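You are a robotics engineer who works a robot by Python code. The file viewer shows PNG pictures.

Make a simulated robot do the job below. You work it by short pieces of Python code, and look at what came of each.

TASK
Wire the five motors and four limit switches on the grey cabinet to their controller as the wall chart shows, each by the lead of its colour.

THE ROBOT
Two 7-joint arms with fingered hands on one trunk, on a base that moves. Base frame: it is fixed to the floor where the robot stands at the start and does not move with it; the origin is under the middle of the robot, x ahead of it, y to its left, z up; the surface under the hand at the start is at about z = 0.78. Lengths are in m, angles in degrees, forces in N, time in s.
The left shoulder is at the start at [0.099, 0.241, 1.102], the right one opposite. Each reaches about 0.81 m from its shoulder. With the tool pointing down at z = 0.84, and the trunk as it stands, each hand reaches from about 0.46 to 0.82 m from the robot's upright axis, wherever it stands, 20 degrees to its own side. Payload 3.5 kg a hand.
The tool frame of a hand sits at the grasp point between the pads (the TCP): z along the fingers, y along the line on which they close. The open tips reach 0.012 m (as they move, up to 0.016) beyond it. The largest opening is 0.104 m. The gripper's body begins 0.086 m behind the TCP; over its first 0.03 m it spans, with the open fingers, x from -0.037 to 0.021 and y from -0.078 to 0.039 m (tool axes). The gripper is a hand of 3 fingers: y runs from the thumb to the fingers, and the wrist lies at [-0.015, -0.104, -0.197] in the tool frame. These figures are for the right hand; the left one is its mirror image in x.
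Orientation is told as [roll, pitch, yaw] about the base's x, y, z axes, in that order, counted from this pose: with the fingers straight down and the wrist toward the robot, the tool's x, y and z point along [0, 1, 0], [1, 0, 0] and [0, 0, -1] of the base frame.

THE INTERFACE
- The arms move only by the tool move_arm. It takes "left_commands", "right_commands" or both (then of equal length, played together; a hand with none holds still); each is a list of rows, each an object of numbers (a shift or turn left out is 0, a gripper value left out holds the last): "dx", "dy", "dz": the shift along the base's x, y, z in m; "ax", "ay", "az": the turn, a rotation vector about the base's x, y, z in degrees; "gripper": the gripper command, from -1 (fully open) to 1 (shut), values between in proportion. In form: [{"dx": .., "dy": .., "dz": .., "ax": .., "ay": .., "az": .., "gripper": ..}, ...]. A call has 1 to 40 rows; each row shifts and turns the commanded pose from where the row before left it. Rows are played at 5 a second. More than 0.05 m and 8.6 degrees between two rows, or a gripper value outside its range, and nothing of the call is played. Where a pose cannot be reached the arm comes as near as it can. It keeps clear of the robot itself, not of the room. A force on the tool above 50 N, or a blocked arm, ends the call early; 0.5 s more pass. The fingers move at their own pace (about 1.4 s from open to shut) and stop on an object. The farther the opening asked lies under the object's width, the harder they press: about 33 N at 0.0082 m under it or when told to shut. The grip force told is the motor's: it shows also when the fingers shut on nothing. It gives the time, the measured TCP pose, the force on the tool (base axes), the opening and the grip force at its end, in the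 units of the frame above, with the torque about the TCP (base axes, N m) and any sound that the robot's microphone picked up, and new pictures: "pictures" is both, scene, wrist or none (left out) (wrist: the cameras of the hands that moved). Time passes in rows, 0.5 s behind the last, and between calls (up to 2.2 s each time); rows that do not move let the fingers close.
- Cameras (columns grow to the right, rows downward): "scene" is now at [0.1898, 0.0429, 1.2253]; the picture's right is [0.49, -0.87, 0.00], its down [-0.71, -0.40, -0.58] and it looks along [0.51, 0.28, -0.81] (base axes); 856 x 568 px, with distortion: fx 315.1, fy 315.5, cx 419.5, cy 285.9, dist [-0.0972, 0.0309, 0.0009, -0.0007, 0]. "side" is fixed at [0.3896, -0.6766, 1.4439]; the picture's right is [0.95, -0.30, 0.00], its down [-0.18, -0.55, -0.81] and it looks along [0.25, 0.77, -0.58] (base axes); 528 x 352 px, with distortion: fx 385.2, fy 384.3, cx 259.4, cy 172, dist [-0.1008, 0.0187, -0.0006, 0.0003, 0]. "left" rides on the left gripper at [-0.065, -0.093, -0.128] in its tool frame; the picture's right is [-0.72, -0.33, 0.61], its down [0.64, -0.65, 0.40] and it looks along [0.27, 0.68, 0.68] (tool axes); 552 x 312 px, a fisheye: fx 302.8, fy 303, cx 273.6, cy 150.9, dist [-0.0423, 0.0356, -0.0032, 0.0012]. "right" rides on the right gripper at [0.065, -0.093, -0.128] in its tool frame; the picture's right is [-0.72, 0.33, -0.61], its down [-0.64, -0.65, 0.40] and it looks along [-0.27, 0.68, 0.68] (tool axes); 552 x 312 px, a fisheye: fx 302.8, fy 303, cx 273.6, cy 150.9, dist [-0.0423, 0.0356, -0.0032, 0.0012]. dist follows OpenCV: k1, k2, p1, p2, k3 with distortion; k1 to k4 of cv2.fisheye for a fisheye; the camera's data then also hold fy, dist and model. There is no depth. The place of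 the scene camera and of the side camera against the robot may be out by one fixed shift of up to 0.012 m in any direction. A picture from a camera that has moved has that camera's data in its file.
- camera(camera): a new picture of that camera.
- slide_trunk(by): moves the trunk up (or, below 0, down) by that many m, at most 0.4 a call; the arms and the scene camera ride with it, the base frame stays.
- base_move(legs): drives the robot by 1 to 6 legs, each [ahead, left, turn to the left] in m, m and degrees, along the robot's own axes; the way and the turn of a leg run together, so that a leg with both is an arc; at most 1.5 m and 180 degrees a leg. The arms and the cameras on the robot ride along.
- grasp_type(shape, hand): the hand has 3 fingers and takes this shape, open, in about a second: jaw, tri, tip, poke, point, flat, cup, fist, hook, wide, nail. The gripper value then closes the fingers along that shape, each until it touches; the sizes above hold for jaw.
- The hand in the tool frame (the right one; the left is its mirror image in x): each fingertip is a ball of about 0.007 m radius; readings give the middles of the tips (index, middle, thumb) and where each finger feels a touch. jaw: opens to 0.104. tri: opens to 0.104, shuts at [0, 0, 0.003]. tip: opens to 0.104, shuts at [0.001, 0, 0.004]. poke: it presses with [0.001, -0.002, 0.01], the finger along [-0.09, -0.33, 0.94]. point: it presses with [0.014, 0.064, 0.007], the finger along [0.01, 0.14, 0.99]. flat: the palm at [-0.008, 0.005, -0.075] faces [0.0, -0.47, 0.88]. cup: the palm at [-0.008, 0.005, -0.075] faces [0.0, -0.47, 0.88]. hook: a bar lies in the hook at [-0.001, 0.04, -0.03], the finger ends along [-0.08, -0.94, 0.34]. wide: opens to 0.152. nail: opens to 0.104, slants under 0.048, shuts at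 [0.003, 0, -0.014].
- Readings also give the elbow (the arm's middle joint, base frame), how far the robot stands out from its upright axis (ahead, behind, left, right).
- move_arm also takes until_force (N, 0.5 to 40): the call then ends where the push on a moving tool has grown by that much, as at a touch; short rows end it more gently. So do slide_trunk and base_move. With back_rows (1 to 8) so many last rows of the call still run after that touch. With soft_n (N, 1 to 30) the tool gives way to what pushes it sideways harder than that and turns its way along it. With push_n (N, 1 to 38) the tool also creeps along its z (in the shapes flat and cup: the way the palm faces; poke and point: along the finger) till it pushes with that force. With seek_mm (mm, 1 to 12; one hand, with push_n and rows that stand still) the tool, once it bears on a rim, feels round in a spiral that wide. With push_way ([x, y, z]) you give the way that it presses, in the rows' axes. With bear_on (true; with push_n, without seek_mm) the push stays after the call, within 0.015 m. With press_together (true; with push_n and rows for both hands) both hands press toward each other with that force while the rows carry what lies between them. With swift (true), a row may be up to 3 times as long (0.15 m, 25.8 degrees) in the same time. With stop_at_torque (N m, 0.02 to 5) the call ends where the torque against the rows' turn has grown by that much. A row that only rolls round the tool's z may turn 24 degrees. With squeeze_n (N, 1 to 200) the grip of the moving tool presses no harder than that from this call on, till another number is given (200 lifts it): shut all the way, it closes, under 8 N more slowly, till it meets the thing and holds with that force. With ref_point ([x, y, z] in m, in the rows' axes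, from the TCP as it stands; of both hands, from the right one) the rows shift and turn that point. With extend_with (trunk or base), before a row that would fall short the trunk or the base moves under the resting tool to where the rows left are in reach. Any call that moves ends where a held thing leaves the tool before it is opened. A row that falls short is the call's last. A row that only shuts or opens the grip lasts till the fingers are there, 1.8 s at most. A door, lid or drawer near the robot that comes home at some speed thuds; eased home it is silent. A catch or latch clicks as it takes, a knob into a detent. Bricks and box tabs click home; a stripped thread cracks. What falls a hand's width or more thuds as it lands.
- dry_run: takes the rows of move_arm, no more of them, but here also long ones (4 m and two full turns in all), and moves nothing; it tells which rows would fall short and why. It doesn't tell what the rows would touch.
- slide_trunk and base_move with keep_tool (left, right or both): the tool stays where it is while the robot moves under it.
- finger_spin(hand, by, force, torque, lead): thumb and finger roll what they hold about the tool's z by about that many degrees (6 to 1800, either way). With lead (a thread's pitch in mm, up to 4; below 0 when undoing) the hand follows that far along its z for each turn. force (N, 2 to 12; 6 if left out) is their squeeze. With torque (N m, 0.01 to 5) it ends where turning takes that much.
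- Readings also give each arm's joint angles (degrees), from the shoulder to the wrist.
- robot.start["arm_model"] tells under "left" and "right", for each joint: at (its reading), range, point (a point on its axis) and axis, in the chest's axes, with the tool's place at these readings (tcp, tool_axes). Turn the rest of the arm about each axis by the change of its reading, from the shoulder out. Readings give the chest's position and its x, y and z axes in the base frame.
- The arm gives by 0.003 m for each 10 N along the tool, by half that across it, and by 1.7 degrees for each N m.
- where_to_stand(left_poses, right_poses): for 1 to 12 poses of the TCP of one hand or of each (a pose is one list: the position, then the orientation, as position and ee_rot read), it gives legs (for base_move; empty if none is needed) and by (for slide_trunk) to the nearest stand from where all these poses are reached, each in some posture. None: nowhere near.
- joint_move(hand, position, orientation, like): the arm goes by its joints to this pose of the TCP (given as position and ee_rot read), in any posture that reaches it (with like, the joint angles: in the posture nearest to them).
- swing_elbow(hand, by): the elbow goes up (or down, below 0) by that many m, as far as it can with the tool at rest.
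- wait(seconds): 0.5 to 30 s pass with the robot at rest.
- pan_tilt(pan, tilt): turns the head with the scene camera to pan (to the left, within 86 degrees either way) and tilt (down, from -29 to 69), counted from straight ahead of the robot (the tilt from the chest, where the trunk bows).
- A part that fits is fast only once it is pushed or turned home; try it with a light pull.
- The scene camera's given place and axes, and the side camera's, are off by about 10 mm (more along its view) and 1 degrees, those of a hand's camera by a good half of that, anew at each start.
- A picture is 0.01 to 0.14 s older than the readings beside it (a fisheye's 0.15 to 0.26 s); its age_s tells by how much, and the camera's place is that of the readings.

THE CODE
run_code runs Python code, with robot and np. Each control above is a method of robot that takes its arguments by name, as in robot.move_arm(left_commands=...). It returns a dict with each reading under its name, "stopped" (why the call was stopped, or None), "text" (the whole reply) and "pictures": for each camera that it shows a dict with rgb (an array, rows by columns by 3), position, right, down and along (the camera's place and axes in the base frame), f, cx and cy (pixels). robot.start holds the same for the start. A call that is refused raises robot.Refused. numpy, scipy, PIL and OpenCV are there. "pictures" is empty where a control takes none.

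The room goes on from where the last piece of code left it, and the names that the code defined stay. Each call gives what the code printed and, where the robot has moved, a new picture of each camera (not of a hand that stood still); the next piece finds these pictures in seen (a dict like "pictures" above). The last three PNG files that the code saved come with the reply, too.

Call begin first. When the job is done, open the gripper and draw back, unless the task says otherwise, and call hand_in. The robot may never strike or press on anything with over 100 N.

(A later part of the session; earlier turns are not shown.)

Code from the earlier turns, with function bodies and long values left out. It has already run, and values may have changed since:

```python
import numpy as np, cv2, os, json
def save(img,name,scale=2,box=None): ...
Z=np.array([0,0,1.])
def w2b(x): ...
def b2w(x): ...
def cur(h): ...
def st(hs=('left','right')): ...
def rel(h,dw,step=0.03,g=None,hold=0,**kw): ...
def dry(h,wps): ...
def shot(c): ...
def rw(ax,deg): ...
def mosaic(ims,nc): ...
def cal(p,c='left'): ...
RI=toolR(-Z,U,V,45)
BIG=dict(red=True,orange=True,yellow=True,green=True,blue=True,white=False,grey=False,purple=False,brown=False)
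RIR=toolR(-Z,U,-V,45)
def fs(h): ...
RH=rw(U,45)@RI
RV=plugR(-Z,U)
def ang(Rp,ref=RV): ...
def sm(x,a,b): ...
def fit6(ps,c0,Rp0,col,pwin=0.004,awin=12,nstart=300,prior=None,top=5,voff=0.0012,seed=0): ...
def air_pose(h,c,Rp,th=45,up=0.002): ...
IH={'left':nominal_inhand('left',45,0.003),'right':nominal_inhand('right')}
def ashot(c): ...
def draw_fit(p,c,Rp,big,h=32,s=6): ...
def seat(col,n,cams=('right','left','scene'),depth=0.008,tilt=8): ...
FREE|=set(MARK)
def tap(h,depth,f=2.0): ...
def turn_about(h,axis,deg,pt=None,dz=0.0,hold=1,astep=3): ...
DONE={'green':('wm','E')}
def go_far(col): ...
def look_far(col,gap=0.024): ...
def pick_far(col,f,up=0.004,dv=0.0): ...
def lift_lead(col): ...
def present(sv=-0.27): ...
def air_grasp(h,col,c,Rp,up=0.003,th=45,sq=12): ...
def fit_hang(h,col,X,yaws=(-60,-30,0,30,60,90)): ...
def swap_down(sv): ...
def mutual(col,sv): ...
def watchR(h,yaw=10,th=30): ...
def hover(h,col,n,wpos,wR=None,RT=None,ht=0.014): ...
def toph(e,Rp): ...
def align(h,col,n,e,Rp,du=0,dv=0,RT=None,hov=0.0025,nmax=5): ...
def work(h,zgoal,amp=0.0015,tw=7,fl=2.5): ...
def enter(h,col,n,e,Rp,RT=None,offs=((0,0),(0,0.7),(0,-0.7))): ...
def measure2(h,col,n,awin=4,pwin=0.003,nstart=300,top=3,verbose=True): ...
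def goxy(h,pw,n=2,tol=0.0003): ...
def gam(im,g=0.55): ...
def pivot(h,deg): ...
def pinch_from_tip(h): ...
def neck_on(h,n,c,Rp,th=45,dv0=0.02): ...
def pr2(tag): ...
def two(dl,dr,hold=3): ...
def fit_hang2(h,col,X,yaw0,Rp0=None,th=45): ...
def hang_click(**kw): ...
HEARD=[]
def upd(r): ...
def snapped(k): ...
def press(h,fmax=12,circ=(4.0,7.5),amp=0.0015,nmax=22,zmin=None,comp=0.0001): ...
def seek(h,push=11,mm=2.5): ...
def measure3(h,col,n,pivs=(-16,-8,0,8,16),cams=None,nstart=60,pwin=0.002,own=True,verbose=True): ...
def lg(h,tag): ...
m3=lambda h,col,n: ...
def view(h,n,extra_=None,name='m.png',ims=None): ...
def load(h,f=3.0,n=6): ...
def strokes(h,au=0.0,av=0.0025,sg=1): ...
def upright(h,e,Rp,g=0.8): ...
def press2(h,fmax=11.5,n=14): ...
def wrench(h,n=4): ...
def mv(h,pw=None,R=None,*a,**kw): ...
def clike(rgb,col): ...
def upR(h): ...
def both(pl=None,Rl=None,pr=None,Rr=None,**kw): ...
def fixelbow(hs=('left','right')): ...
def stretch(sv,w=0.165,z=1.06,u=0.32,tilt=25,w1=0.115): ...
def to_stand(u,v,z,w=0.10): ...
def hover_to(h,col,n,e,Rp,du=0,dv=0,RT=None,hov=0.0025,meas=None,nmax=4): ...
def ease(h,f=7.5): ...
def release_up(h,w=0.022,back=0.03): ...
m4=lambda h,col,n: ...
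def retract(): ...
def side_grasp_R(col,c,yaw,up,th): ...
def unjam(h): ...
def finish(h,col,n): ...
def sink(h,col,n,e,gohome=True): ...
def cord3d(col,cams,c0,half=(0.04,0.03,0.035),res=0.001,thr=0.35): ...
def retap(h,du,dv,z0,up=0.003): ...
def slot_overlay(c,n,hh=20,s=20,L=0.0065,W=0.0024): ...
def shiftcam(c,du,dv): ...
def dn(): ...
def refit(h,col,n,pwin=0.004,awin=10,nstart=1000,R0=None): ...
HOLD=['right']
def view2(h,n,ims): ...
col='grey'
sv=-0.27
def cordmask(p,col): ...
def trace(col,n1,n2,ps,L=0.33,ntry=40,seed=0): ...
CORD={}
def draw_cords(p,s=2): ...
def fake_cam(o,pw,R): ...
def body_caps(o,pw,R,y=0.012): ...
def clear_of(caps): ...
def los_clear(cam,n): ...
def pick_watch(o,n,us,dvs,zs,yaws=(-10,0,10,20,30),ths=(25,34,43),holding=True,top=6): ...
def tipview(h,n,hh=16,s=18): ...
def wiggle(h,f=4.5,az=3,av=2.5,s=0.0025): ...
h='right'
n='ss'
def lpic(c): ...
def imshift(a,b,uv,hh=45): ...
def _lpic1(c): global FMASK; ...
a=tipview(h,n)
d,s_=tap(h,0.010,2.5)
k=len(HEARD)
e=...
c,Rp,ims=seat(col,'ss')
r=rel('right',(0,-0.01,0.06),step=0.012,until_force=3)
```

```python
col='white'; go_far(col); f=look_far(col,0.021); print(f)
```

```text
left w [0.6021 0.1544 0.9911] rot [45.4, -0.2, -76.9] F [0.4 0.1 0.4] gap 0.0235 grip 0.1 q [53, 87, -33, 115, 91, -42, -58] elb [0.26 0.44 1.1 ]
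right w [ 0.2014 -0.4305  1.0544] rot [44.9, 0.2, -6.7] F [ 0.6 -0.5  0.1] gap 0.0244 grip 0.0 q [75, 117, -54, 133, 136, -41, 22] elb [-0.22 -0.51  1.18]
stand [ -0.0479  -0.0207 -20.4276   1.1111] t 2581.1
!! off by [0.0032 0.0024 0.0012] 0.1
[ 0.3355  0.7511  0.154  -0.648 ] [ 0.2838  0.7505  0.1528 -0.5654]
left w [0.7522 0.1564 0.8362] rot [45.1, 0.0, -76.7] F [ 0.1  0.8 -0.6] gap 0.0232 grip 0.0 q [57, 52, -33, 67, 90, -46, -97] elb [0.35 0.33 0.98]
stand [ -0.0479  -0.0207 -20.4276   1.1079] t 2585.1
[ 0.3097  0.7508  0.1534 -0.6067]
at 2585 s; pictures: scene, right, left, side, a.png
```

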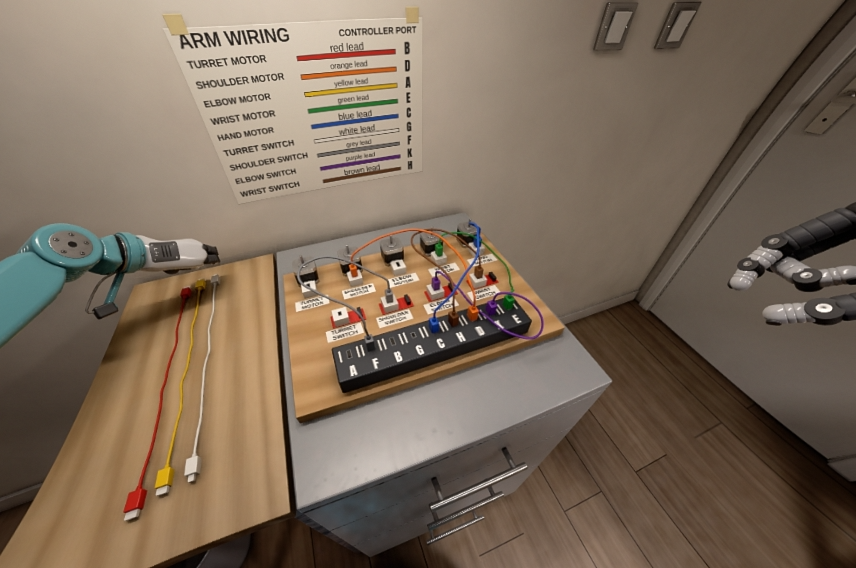

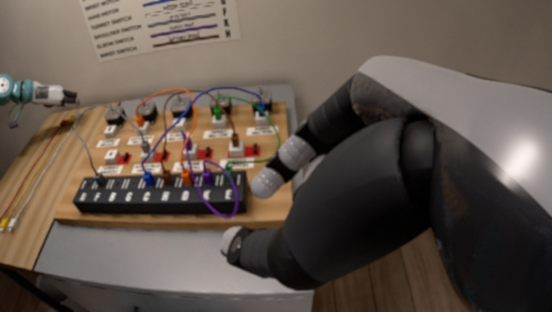

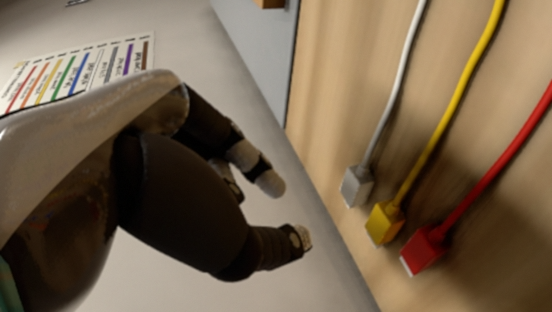

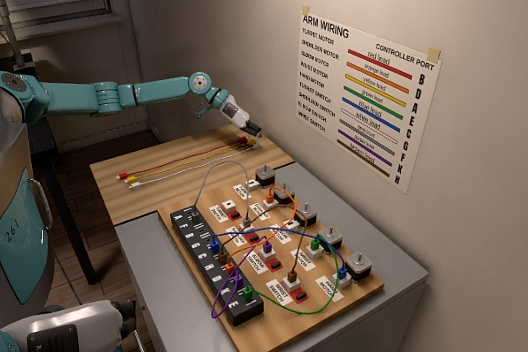

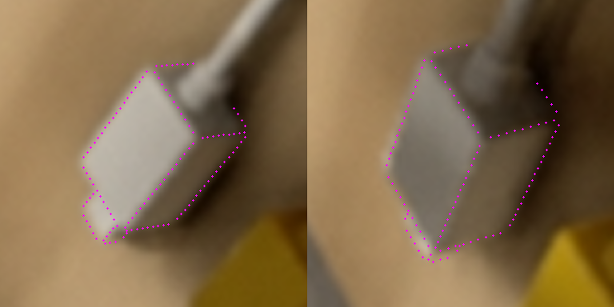

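```python
ok=pick_far(col,f,up=0.004,dv=-0.003); print(ok)
if ok:
    lift_lead(col); present(sv=sv)
```

```text
left p [0.7429 0.1501 0.7905] F [-0.8 -0.1  0.1] gap 0.02 grip 7.9 tips [-0.0013, 0.0128, 0.0033] [0.0007, -0.0129, 0.0022] touch [[-0.0009, 0.0078, 0.0039], None, [-0.0002, -0.0066, 0.0025]]
left p [0.7432 0.1498 0.808 ] F [-0.1  0.1  0.1] gap 0.0158 grip 4.6 tips [0.0001, 0.0136, 0.0029] [0.0007, -0.0129, 0.0022] touch [[0.0005, 0.0079, 0.0031], None, [-0.0003, -0.0073, 0.0036]]
True
left p [0.4976 0.1347 1.2902] F [-0.2  0.3 -0.2] gap 0.0156 grip 4.9 tips [0.0001, 0.0136, 0.0029] [0.0007, -0.0129, 0.0022] touch [[0.0001, 0.008, 0.0026], None, [0.0003, -0.0068, 0.0026]]
left w [ 0.3303 -0.1712  1.2798] rot [0.1, 0.2, 13.2] F [-0.1  0.6 -0.7] gap 0.0112 grip 4.7 q [101, 24, -63, 97, 64, -105, 62] elb [0.14 0.07 1.34]
right w [ 0.3315 -0.4191  0.9806] rot [44.9, -0.3, 13.0] F [-0.8  0.6  0.3] gap 0.0316 grip 0.0 q [43, 54, -58, 103, 61, -29, 58] elb [ 0.01 -0.74  1.14]
stand [-0.1791 -0.2716  0.5724  1.2919] t 2624.0
at 2624 s; pictures: scene, right, left, side
```

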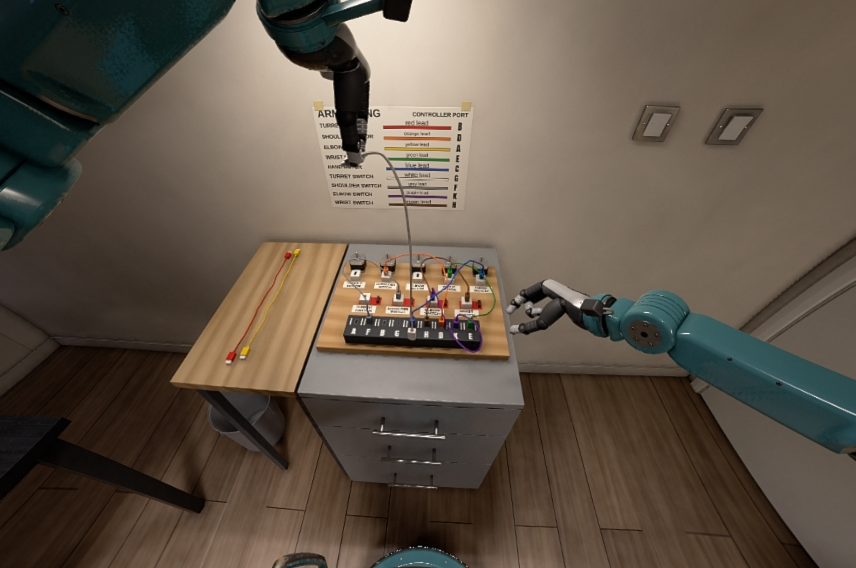

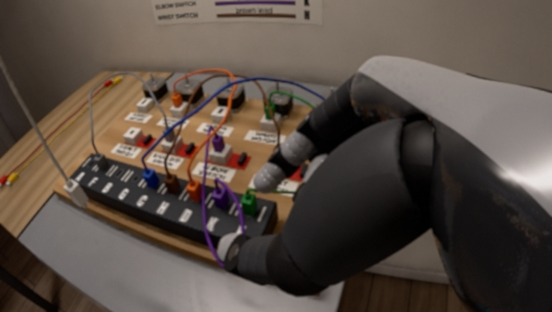

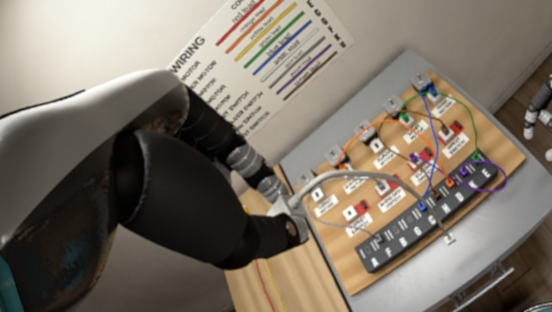

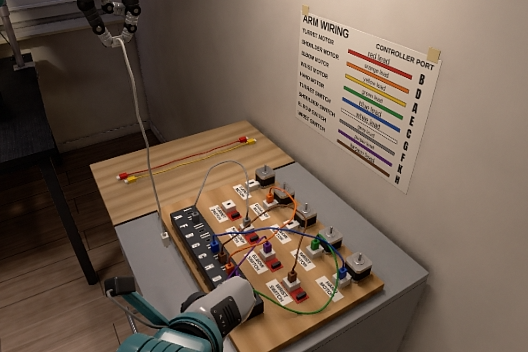

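```python
X=hang_click(right=(76,192),scene=(411,333),left=(449,240))
c,Rp,ims=fit_hang('right',col,X); save(np.hstack(ims),'m.png',1.5)
```

```text
[ 0.331  -0.2286  0.9249] [array([-0.3, -0.2]), array([-0.4,  0.3]), array([ 0.2, -0.7])]
[ 0.3278 -0.2295  0.9257] [ 1.3 -3.9 85.2] [(0.259, -94.7), (0.259, 85.3), (0.258, 85.3), (0.143, -10.2)] [-0.  -0.4]
at 2628 s; pictures: scene, right, side, m.png
```

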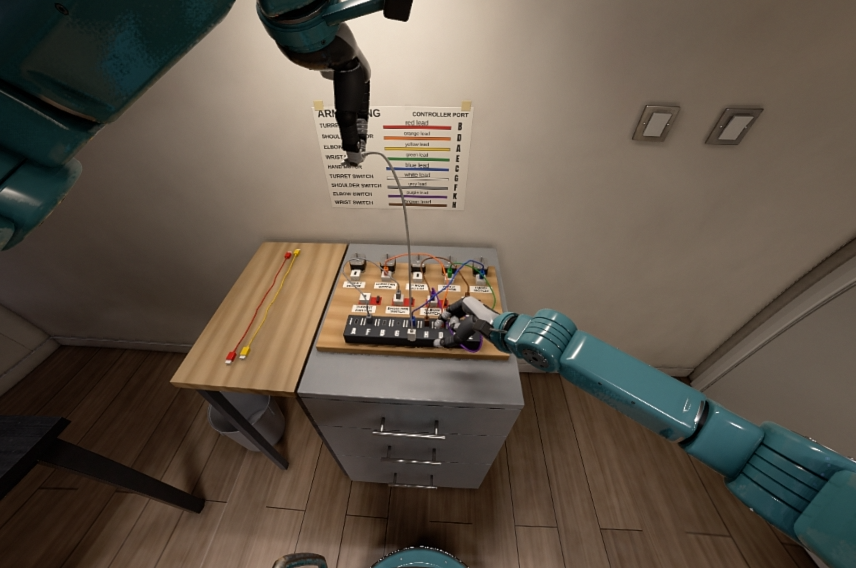

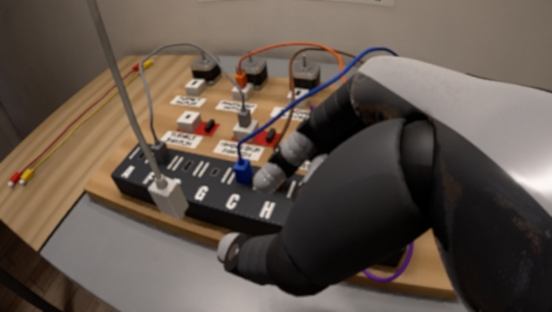

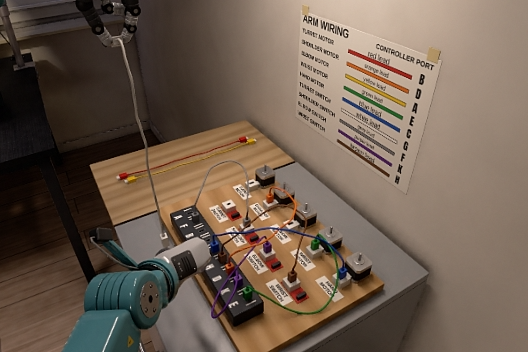

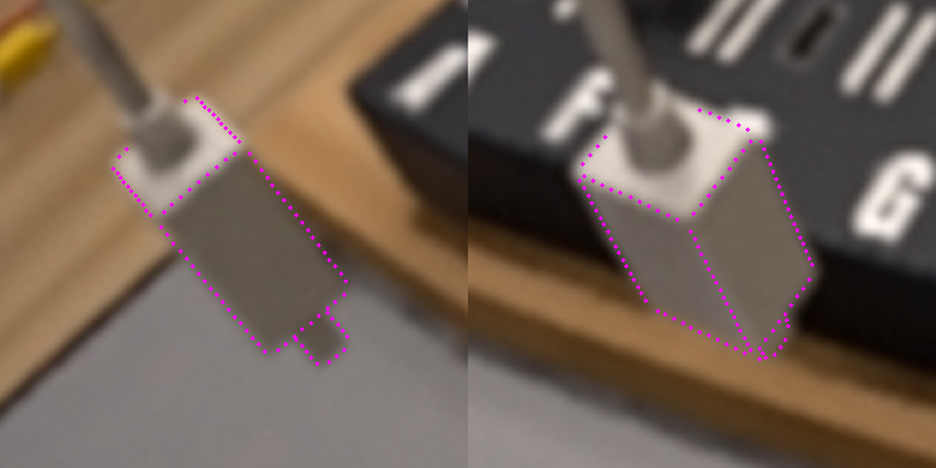

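```python
ok,ims=side_grasp_R(col,c,-95,0.006,62); save(mosaic(ims,3),'m.png',1); st()
```

```text
[ 0.3731 -0.3291  0.9534] [  1.1  -4.5 -97.9] [(0.255, -97.9), (0.255, -97.8), (0.255, -97.8)] [-0.4 -0.5]
right hand would fall short: row 1 (row 1: the arm would meet the robot's body; short by 0.006 m and 11.0 degrees; another posture of the arm reaches the last pose; with extend_with the robot looks for a place from which the rows are in reach)
right fingertips at the last pose, as now bent (base frame): [[0.44, -0.256, 0.96], [0.403, -0.232, 0.997], [0.435, -0.211, 0.959]]
False
left w [ 0.3733 -0.2704  1.3105] rot [0.3, 0.2, 13.2] F [ 0.4 -0.5  0.1] gap 0.0127 grip 4.6 q [112, 4, -72, 67, 66, -97, 58] elb [ 0.15 -0.03  1.39]
right w [ 0.3159 -0.3246  0.9629] rot [45.1, 0.3, -81.8] F [ 0.3 -0.7  0.6] gap 0.0316 grip 0.0 q [33, -9, -54, 82, -40, -116, 147] elb [ 0.03 -0.44  1.04]
stand [-0.1791 -0.2716  0.5724  1.2916] t 2649.4
at 2650 s; pictures: scene, right, left, side, m.png
```

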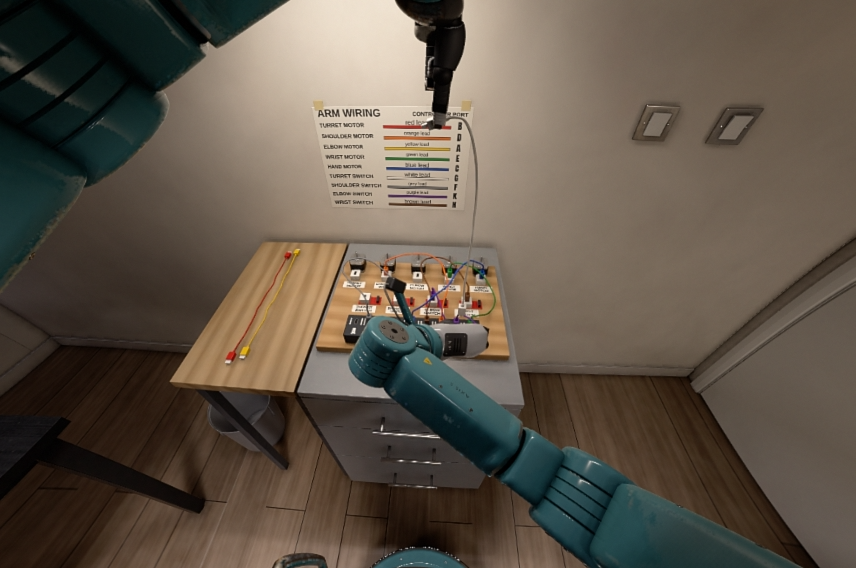

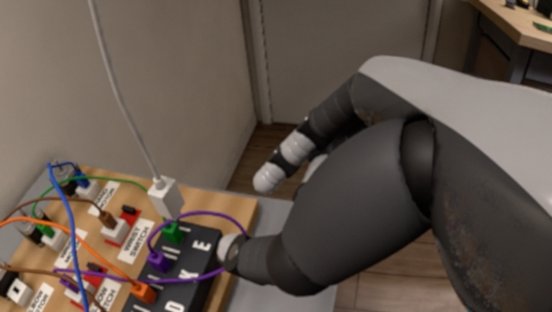

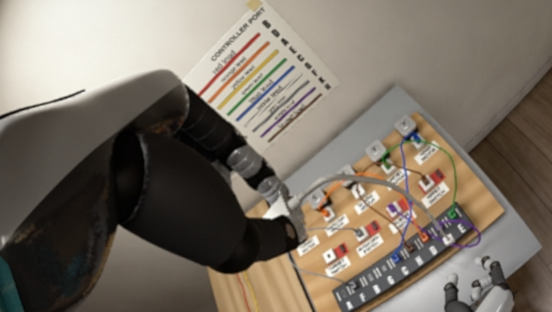

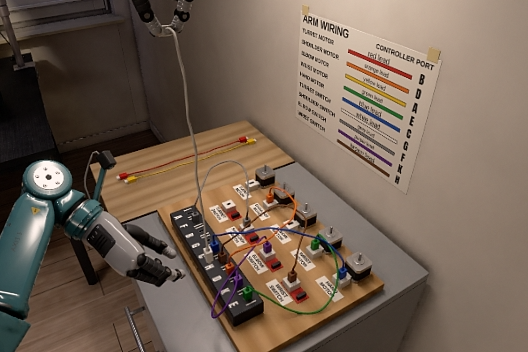

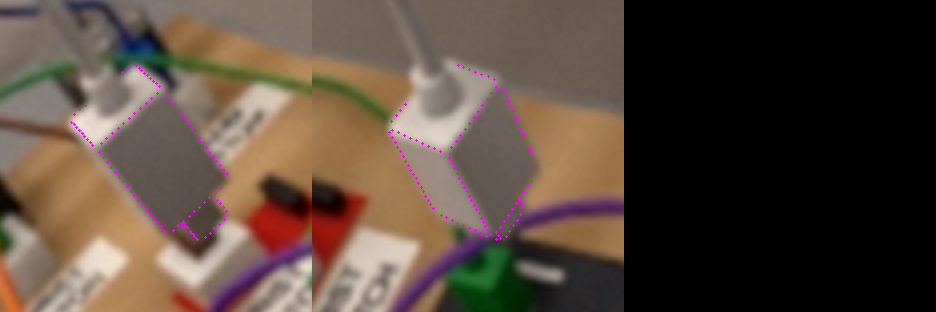

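```python
c=w2b([0.3731,-0.3291,0.9534]); Rp=rw(Z,-97.9)@RV
tp,tR=cur('left'); piv=np.r_[c[:2],tp[2]]
for a_ in (10,20,30):
    D=rw(Z,a_); pl_=piv+D@(tp-piv); pg,Rg=air_pose('right',c,D@Rp,62,0.006); side=Rg@np.array([0,0,-1.]); side[2]=0; side/=np.linalg.norm(side)
    print(a_,dry('left',[(b2w(pl_),D@tR)])['text'][:110].replace('\n',' '),'|',dry('right',[(b2w(pg+0.05*side),Rg),(b2w(pg),Rg)])['text'][:110].replace('\n',' '))
```

```text
10 every row is in reach left fingertips at the last pose, as now bent (base frame): [[0.428, -0.177, 1.306], [0. | every row is in reach right fingertips at the last pose, as now bent (base frame): [[0.444, -0.255, 0.959], [0
20 every row is in reach left fingertips at the last pose, as now bent (base frame): [[0.418, -0.18, 1.306], [0.4 | every row is in reach right fingertips at the last pose, as now bent (base frame): [[0.447, -0.254, 0.959], [0
30 every row is in reach left fingertips at the last pose, as now bent (base frame): [[0.409, -0.184, 1.306], [0. | every row is in reach right fingertips at the last pose, as now bent (base frame): [[0.45, -0.252, 0.959], [0.
at 2650 s; pictures: scene, side
```

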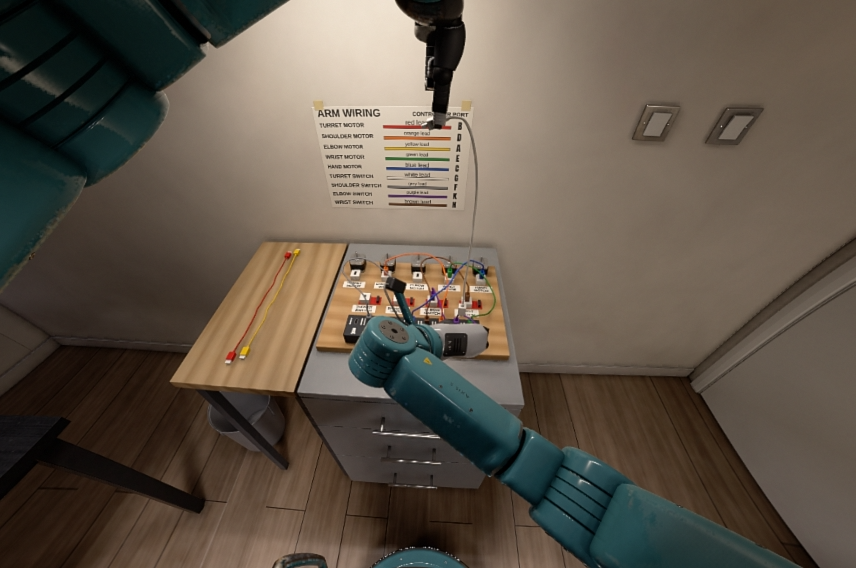

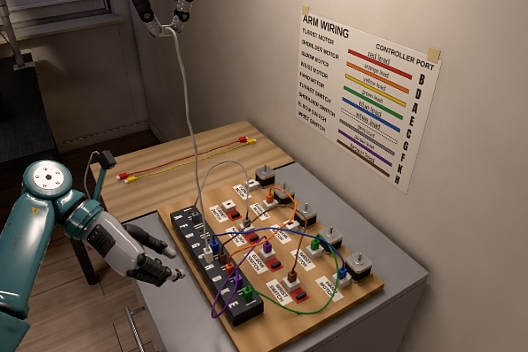

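```python
D=rw(Z,25); mv('left',b2w(piv+D@(tp-piv)),D@tR,step=0.005,astep=2,hold=1); upd(robot.wait(seconds=8))
c,Rp,ims=fit_hang2('right',col,c,-73)
ok,ims2=air_grasp('right',col,c,Rp,up=0.006,th=62); print(ok); save(mosaic(ims+ims2,3),'m.png',1)
```

```text
[ 0.3707 -0.33    0.954 ] [  2.7  -3.6 -94.8] [(-0.071, -94.8), (-0.071, -95.0), (-0.169, -49.1)] [-0.1  1.4]
right hand would fall short: row 1 (row 1: the arm would meet the robot's body; short by 0.003 m and 3.0 degrees; another posture of the arm reaches the last pose; with extend_with the robot looks for a place from which the rows are in reach)
right fingertips at the last pose, as now bent (base frame): [[0.44, -0.257, 0.959], [0.402, -0.237, 0.998], [0.433, -0.213, 0.96]]
False
at 2665 s; pictures: scene, right, left, side, m.png
```

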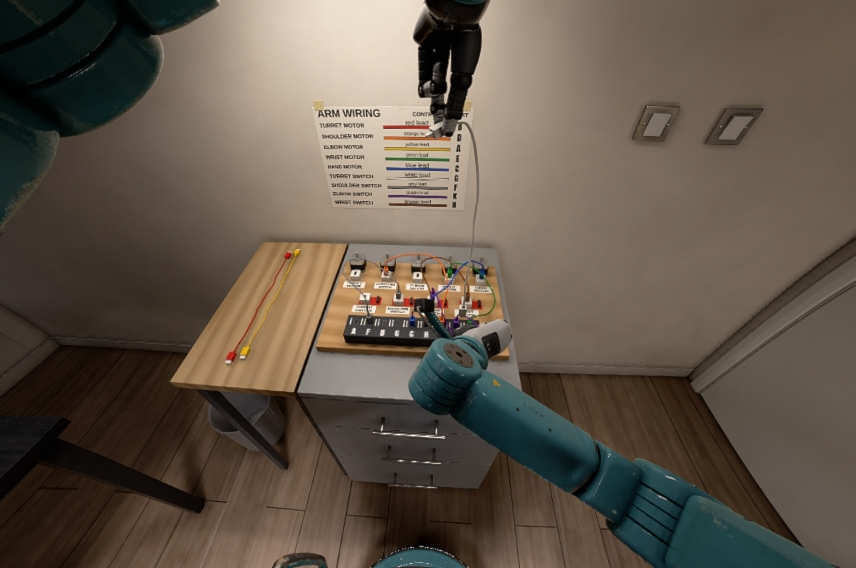

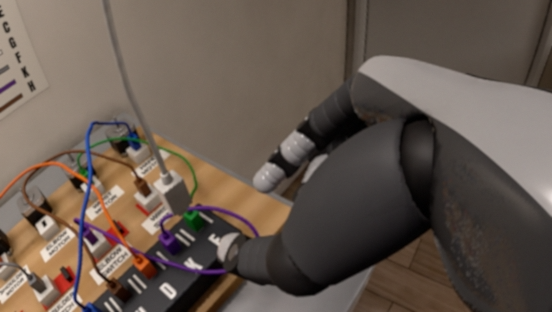

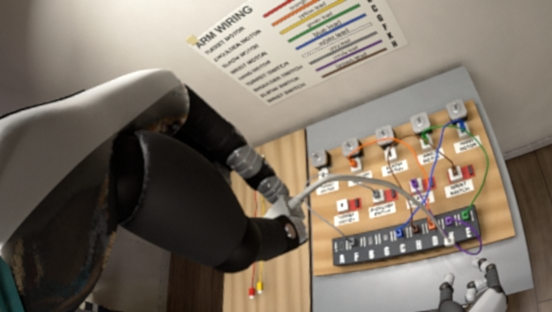

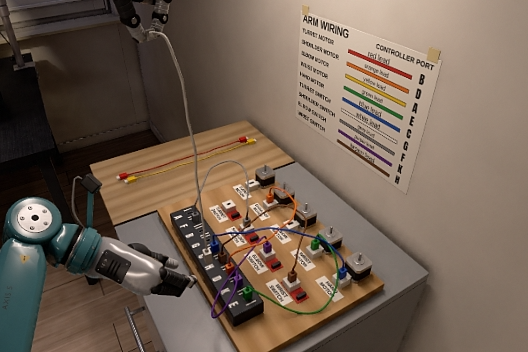

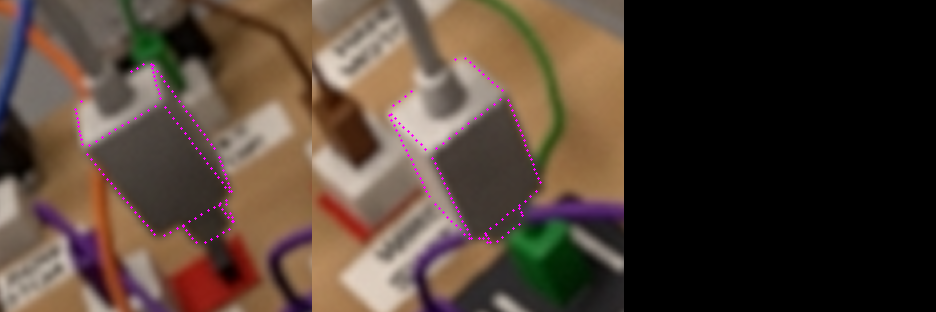

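```python
_clike1=clike
def clike(rgb,col):
    if col=='white':
        hsv=cv2.cvtColor(rgb,cv2.COLOR_RGB2HSV).astype(np.float32); return sm(hsv[...,1],110,70)*sm(hsv[...,2],35,60)
    return _clike1(rgb,col)
sh=np.array([0.025,-0.005,0.008]); c2=c+w2b(sh)
pg,Rg=air_pose('right',c2,Rp,62,0.006); side=Rg@np.array([0,0,-1.]); side[2]=0; side/=np.linalg.norm(side)
d=dry('right',[(b2w(pg+0.05*side),Rg),(b2w(pg),Rg)])['text']; print(d[:150])
if d.startswith('every'):
    rel('left',sh,step=0.003,hold=1); upd(robot.wait(seconds=8))
    c,Rp,ims=fit_hang2('right',col,c2,-92)
    ok,ims2=air_grasp('right',col,c,Rp,up=0.006,th=62); print(ok); save(mosaic(ims+ims2,3),'m.png',1)
```

```text
every row is in reach
right fingertips at the last pose, as now bent (base frame): [[0.465, -0.257, 0.967], [0.427, -0.236, 1.006], [0.458, -0.212, 0.
[ 0.3923 -0.3355  0.9594] [  1.5  -3.5 -95.6] [(0.288, -95.6), (0.287, -95.6), (0.287, -95.8)] [-0.1 -0.8]
near [-0.4  0.1  0.9] [ -1.5  -4.  -94.9] 0.291
err mm [ 0.3 -1.8 -0.9] 0.227
right p [ 0.3885 -0.3355  0.9696] F [-0.1  0.2 -0.1] gap 0.0119 grip 12.2 tips [0.0011, 0.0114, 0.0039] [-0.0008, -0.0133, 0.0016] touch [[0.001, 0.0064, 0.0035], None, [0.0016, -0.0077, 0.0038]]
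True
at 2686 s; pictures: scene, right, left, side, m.png
```

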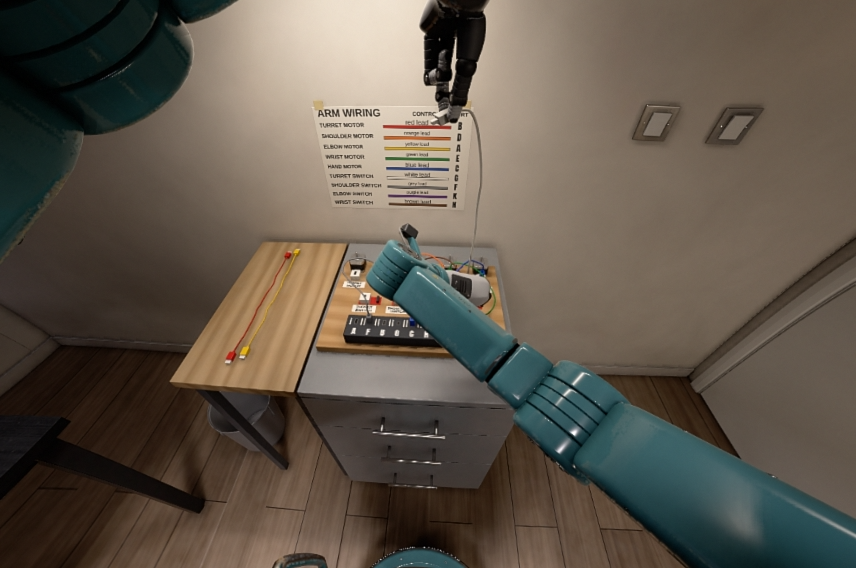

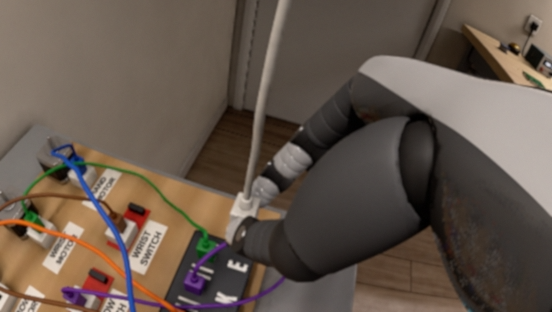

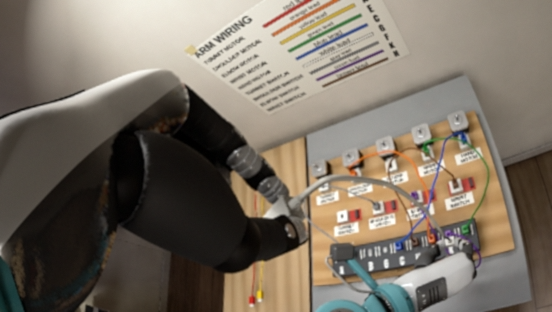

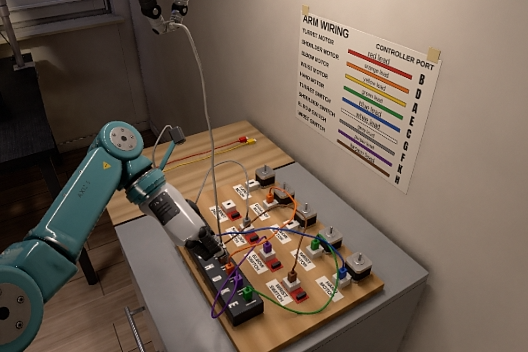

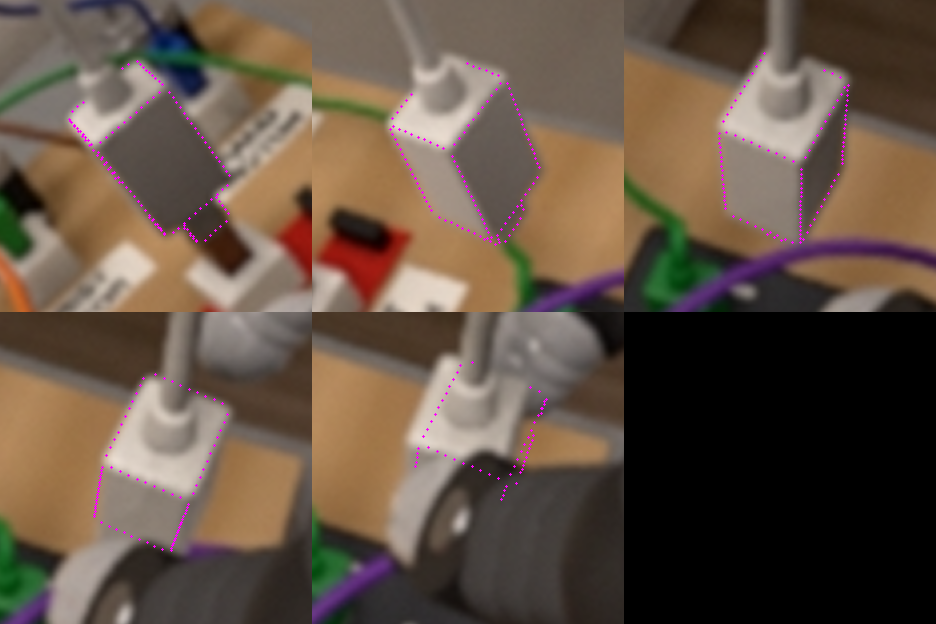

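```python
both((0.36,-0.22,1.28),RH,(0.35,-0.35,1.0),rw(Z,-50)@RIR,step=0.015,astep=4); both((0.33,-0.18,1.26),RH,(0.32,-0.36,1.02),RIR,step=0.015,astep=4)
swap_down(sv)
```

```text
right p [ 0.2994 -0.3579  1.2895] F [ 0.1 -0.  -0. ] gap 0.0122 grip 11.9 tips [0.0021, 0.0115, 0.0037] [0.002, -0.013, 0.002] touch [[0.0017, 0.0064, 0.0041], None, [0.0026, -0.0077, 0.0026]]
right p [ 0.2994 -0.3579  1.2894] F [ 0.1 -0.  -0.2] gap 0.0112 grip 11.9 tips [0.0011, 0.0107, 0.0035] [0.0014, -0.0123, 0.0029] touch [[0.0017, 0.0073, 0.0029], None, [0.001, -0.008, 0.0024]]
at 2712 s; pictures: scene, right, left, side
```

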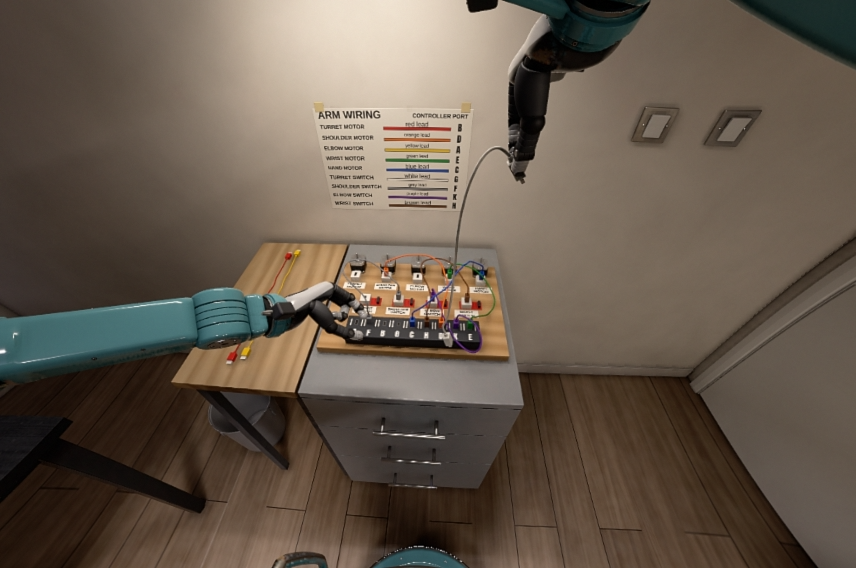

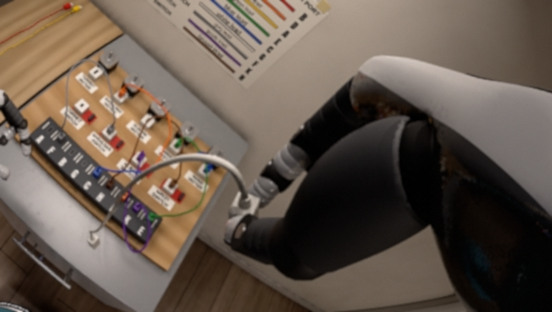

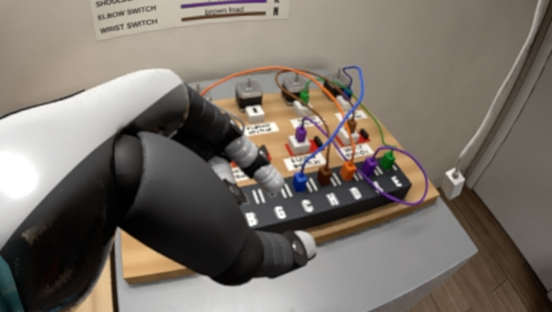

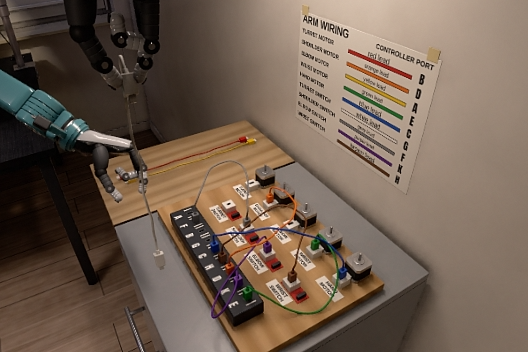

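```python
X=hang_click(left=(454,184),scene=(448,341),right=(93,240))
c,Rp,ims=fit_hang('left',col,X); y=ang(Rp)[2]; ok=False
if -35<y<55:
    ok,ims2=air_grasp('left',col,c,Rp,up=0.006,th=52); print(ok); ims=ims+ims2
save(mosaic(ims,3),'a.png',1.0)
if ok:
    ims=mutual(col,sv); save(mosaic(ims,3),'m.png',1)
```

```text
[ 0.2988 -0.2994  0.9562] [array([-0.8,  1.7]), array([-0.4, -1.6]), array([0.2, 1.7])]
[ 0.2999 -0.3007  0.9559] [-20.4   2.7  -3.2] [(0.303, -3.2), (0.303, -3.3), (0.3, -3.1), (0.195, 85.5)] [0.6 0.1]
near [-0.  -0.1  0.2] [-21.4   2.3  -4.4] 0.284
err mm [ 0.6  1.1 -0.2] 0.314
left p [ 0.3009 -0.2963  0.9638] F [-0.3  0.3  0.3] gap 0.0088 grip 11.3 tips [0.0009, 0.0124, 0.0045] [0.0001, -0.0119, 0.0034] touch [[-0.0004, 0.0079, 0.004], None, [0.0006, -0.0074, 0.0027]]
True
left in hand: centre (uvz mm from TCP) [ 1.9 -1.  -9.7] angles [-5.   5.7  1.6] tip [ -0.   -2.7 -29. ] [0.107, 0.045, 0.043, 0.014] [1.5 0.4 2.  1.6]
right in hand: centre (uvz mm from TCP) [-0.6  6.7 -7.3] angles [ 9.8 -0.9  3.9] tip [ -0.4  10.1 -26.6] [0.212, 0.212, 0.212, 0.21] [ 0.7  1.  -0.4  0.1]
at 2729 s; pictures: scene, right, left, side, a.png, m.png
```

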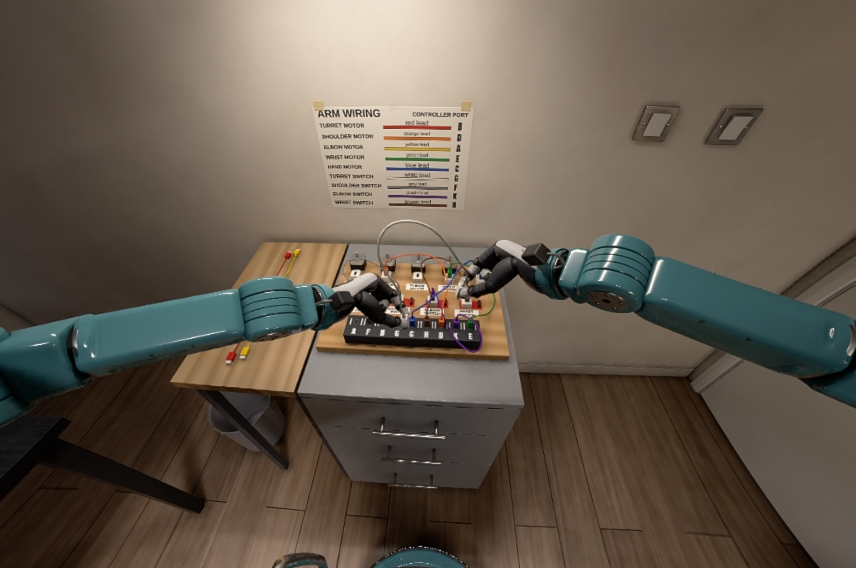

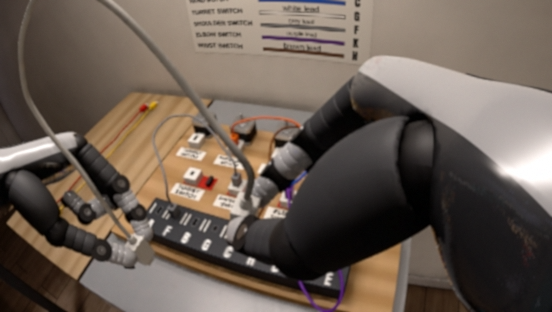

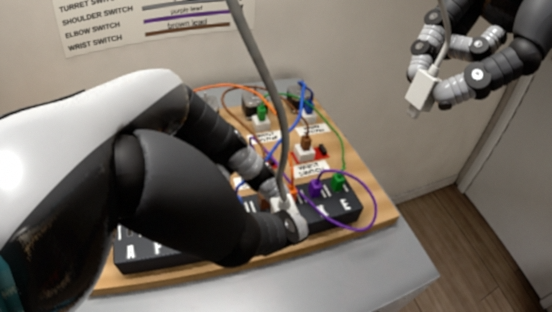

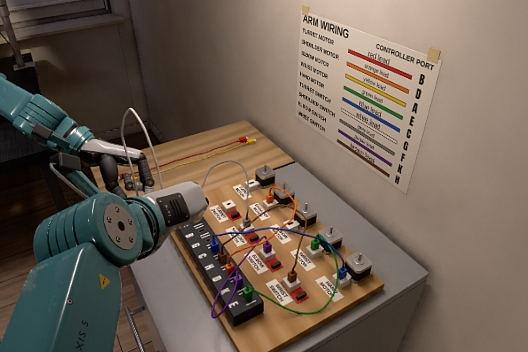

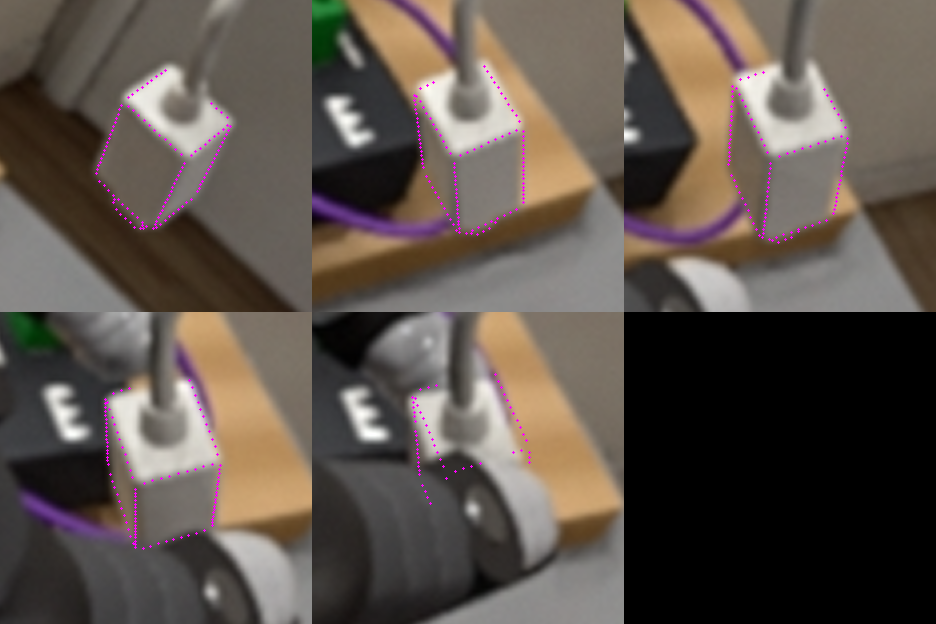

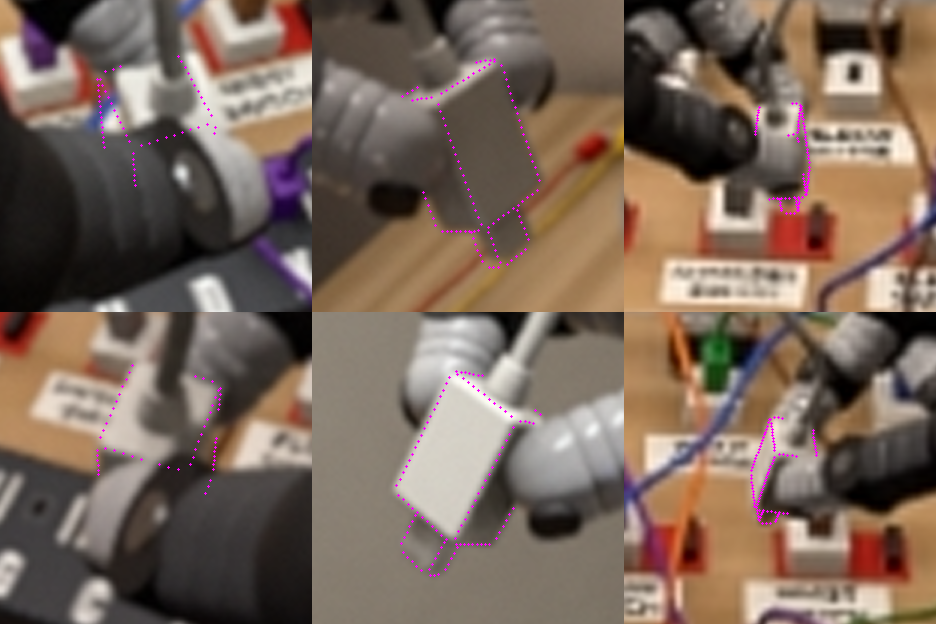

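```python
both((0.32,sv+0.05,1.07),RI,(0.30,sv-0.05,1.01),RIR,hold=4)
def own_mask(p,c,y):
    m=np.zeros(p['rgb'].shape[:2],np.uint8); poly=np.array([(222,y+11),(229,y+3),(238,y),(300,y),(300,270),(222,270)])
    if c=='left': poly[:,0]=547-poly[:,0]
    cv2.fillPoly(m,[poly],1); p['mask']=m; return p
A=[ashot('right'),own_mask(ashot('left'),'left',208),ashot('scene')]
tp,tR=cur('left'); Rn=air_pose('left',np.zeros(3),RV,52,0.006); ih=(-Rn[1].T@Rn[0],Rn[1].T@RV)
c,Rp,cs,res=fit6(A,tp+tR@ih[0],tR@ih[1],col,pwin=0.003,awin=10,nstart=1200,top=6,voff=0.0012)
IH['left']=(tR.T@(c-tp),tR.T@Rp); print((b2w(c-tp)*1e3).round(1),ang(Rp),pinch_from_tip('left'),res[:3]); fs('left')
save(np.hstack([draw_fit(p,c_,Rp,BIG[col],39,5) for p,c_ in zip(A,cs)]),'m.png',1)
```

```text
[ 1.4 -2.6 -9.6] [-1.6 -6.  -2. ] 26.823464370304563 [(0.306, array([ 0.2,  1.2, -1.4,  1.6, -1.2, -0.4, -0.5,  1.9,  0.1,  0.1])), (0.294, array([ 0.3,  0.9, -1.3,  1.5, -0.6, -0.1, -0.5,  2.2,  0.2,  0.4])), (0.286, array([ 0.1,  1.5, -1.6,  1.5, -1.3, -0.1, -0.1,  1.5,  0.6,  0.2]))]
left p [ 0.3203 -0.2226  1.0704] F [ 0.1 -0.2 -0. ] gap 0.0065 grip 11.7 tips [0.0009, 0.0124, 0.0045] [-0.0001, -0.0126, 0.002] touch [[0.0006, 0.0077, 0.0042], None, [-0.0005, -0.0071, 0.004]]
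Traceback (most recent call last):
  File "code291", line 10, in <module>
    save(np.hstack([draw_fit(p,c_,Rp,BIG[col],39,5) for p,c_ in zip(A,cs)]),'m.png',1)
         ~~~~~~~~~^^^^^^^^^^^^^^^^^^^^^^^^^^^^^^^^^^^^^^^^^^^^^^^^^^^^^^^^^
ValueError: all the input array dimensions except for the concatenation axis must match exactly, but along dimension 0, the array at index 0 has size 390 and the array at index 2 has size 364
at 2731 s; pictures: scene, right, left, side
```

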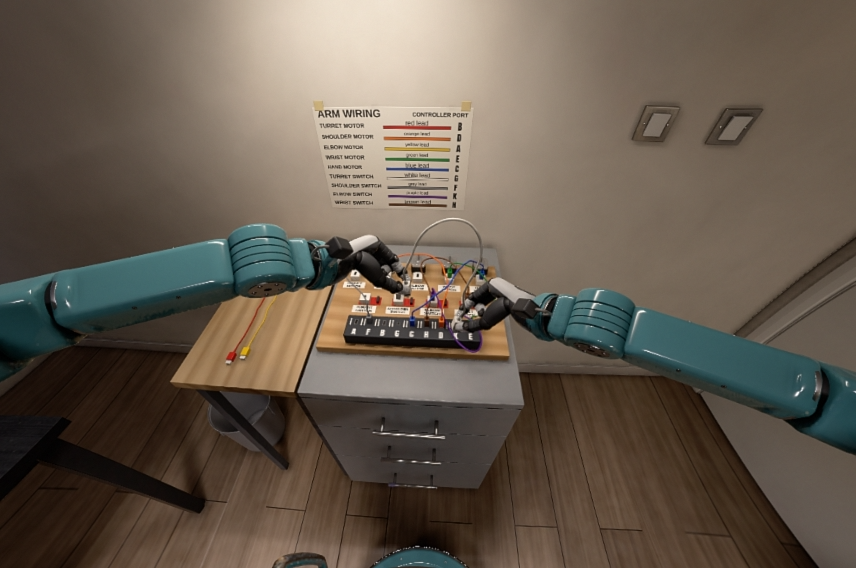

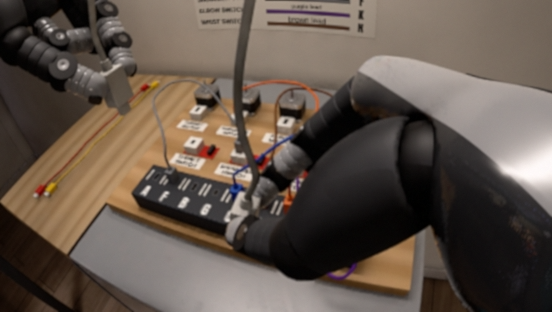

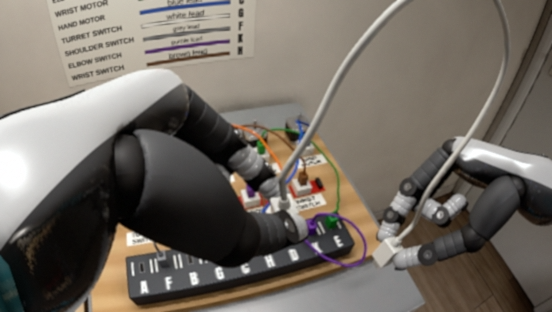

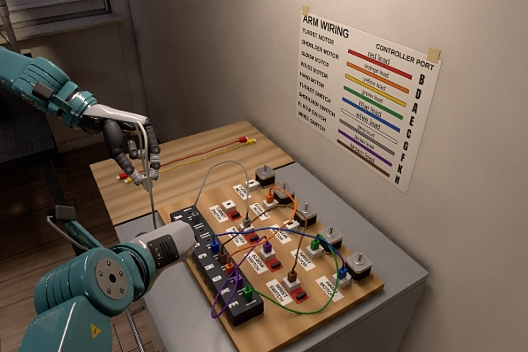

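```python
to_stand(-0.06,-0.14,1.18)
_cm0=cordmask
def cordmask(p,col):
    if col in('grey','white'):
        hsv=cv2.cvtColor(p['rgb'],cv2.COLOR_RGB2HSV); g=hsv[...,2].astype(np.float32); S=hsv[...,1].astype(np.float32)
        ds=cv2.medianBlur(hsv[...,1],9).astype(np.float32)-S; dg=np.abs(cv2.medianBlur(hsv[...,2],9).astype(np.float32)-g)
        return (S<85)&((ds>22)|(dg>22))
    return _cm0(p,col)
ps=[lpic('scene')[1],_lpic1('left')[1],_lpic1('right')[1],cal(shot('side'),'side')]
CORD['grey']=trace('grey','F','ss',ps,L=0.34,ntry=50)
for cc,n1,n2 in(('blue','C','hm'),('orange','sm','D'),('brown','ws','H')): CORD[cc]=trace(cc,n1,n2,[ps[0],ps[1],ps[3]],ntry=25)
save(np.hstack([draw_cords(ps[0],3)[690:1230,950:1650],draw_cords(ps[3],3)[400:940,480:1180]]),'m.png',1)
```

```text
left w [ 0.4071 -0.0337  1.0994] rot [-45.0, 0.1, 13.0] F [ 0.2  0.4 -0.4] gap 0.0075 grip 11.9 q [93, 62, -72, 130, 71, -52, 90] elb [0.17 0.36 1.17]
right w [ 0.4077 -0.2338  1.1021] rot [45.2, -0.1, 13.3] F [-0.3  0.3  0.1] gap 0.0111 grip 11.4 q [86, 60, -63, 131, 68, -57, 91] elb [ 0.19 -0.62  1.15]
stand [-0.0618 -0.1383  0.6724  1.177 ] t 2738.8
grey [46, 52, 56] len 0.319
[[421.0, -146.0, 865.0], [405.0, -204.0, 863.0], [394.0, -225.0, 891.0], [395.0, -225.0, 882.0], [394.0, -225.0, 884.0], [402.0, -224.0, 894.0], [445.0, -209.0, 860.0], [505.0, -186.0, 852.0]]
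blue [32, 33, 33] len 0.362
[[427.0, -230.0, 883.0], [425.0, -239.0, 899.0], [425.0, -242.0, 904.0], [441.0, -275.0, 929.0], [472.0, -310.0, 953.0], [522.0, -331.0, 948.0], [584.0, -361.0, 911.0], [615.0, -393.0, 871.0]]
orange [32, 33, 33] len 0.353
[[623.0, -151.0, 868.0], [628.0, -205.0, 888.0], [614.0, -247.0, 896.0], [593.0, -270.0, 905.0], [566.0, -285.0, 909.0], [527.0, -297.0, 905.0], [478.0, -298.0, 901.0], [438.0, -293.0, 883.0]]
brown [26, 29, 33] len 0.347
[[545.0, -349.0, 871.0], [575.0, -318.0, 902.0], [568.0, -286.0, 920.0], [571.0, -266.0, 930.0], [572.0, -245.0, 920.0], [548.0, -234.0, 906.0], [494.0, -253.0, 910.0], [442.0, -259.0, 889.0]]
at 2739 s; pictures: scene, right, left, side, m.png
```

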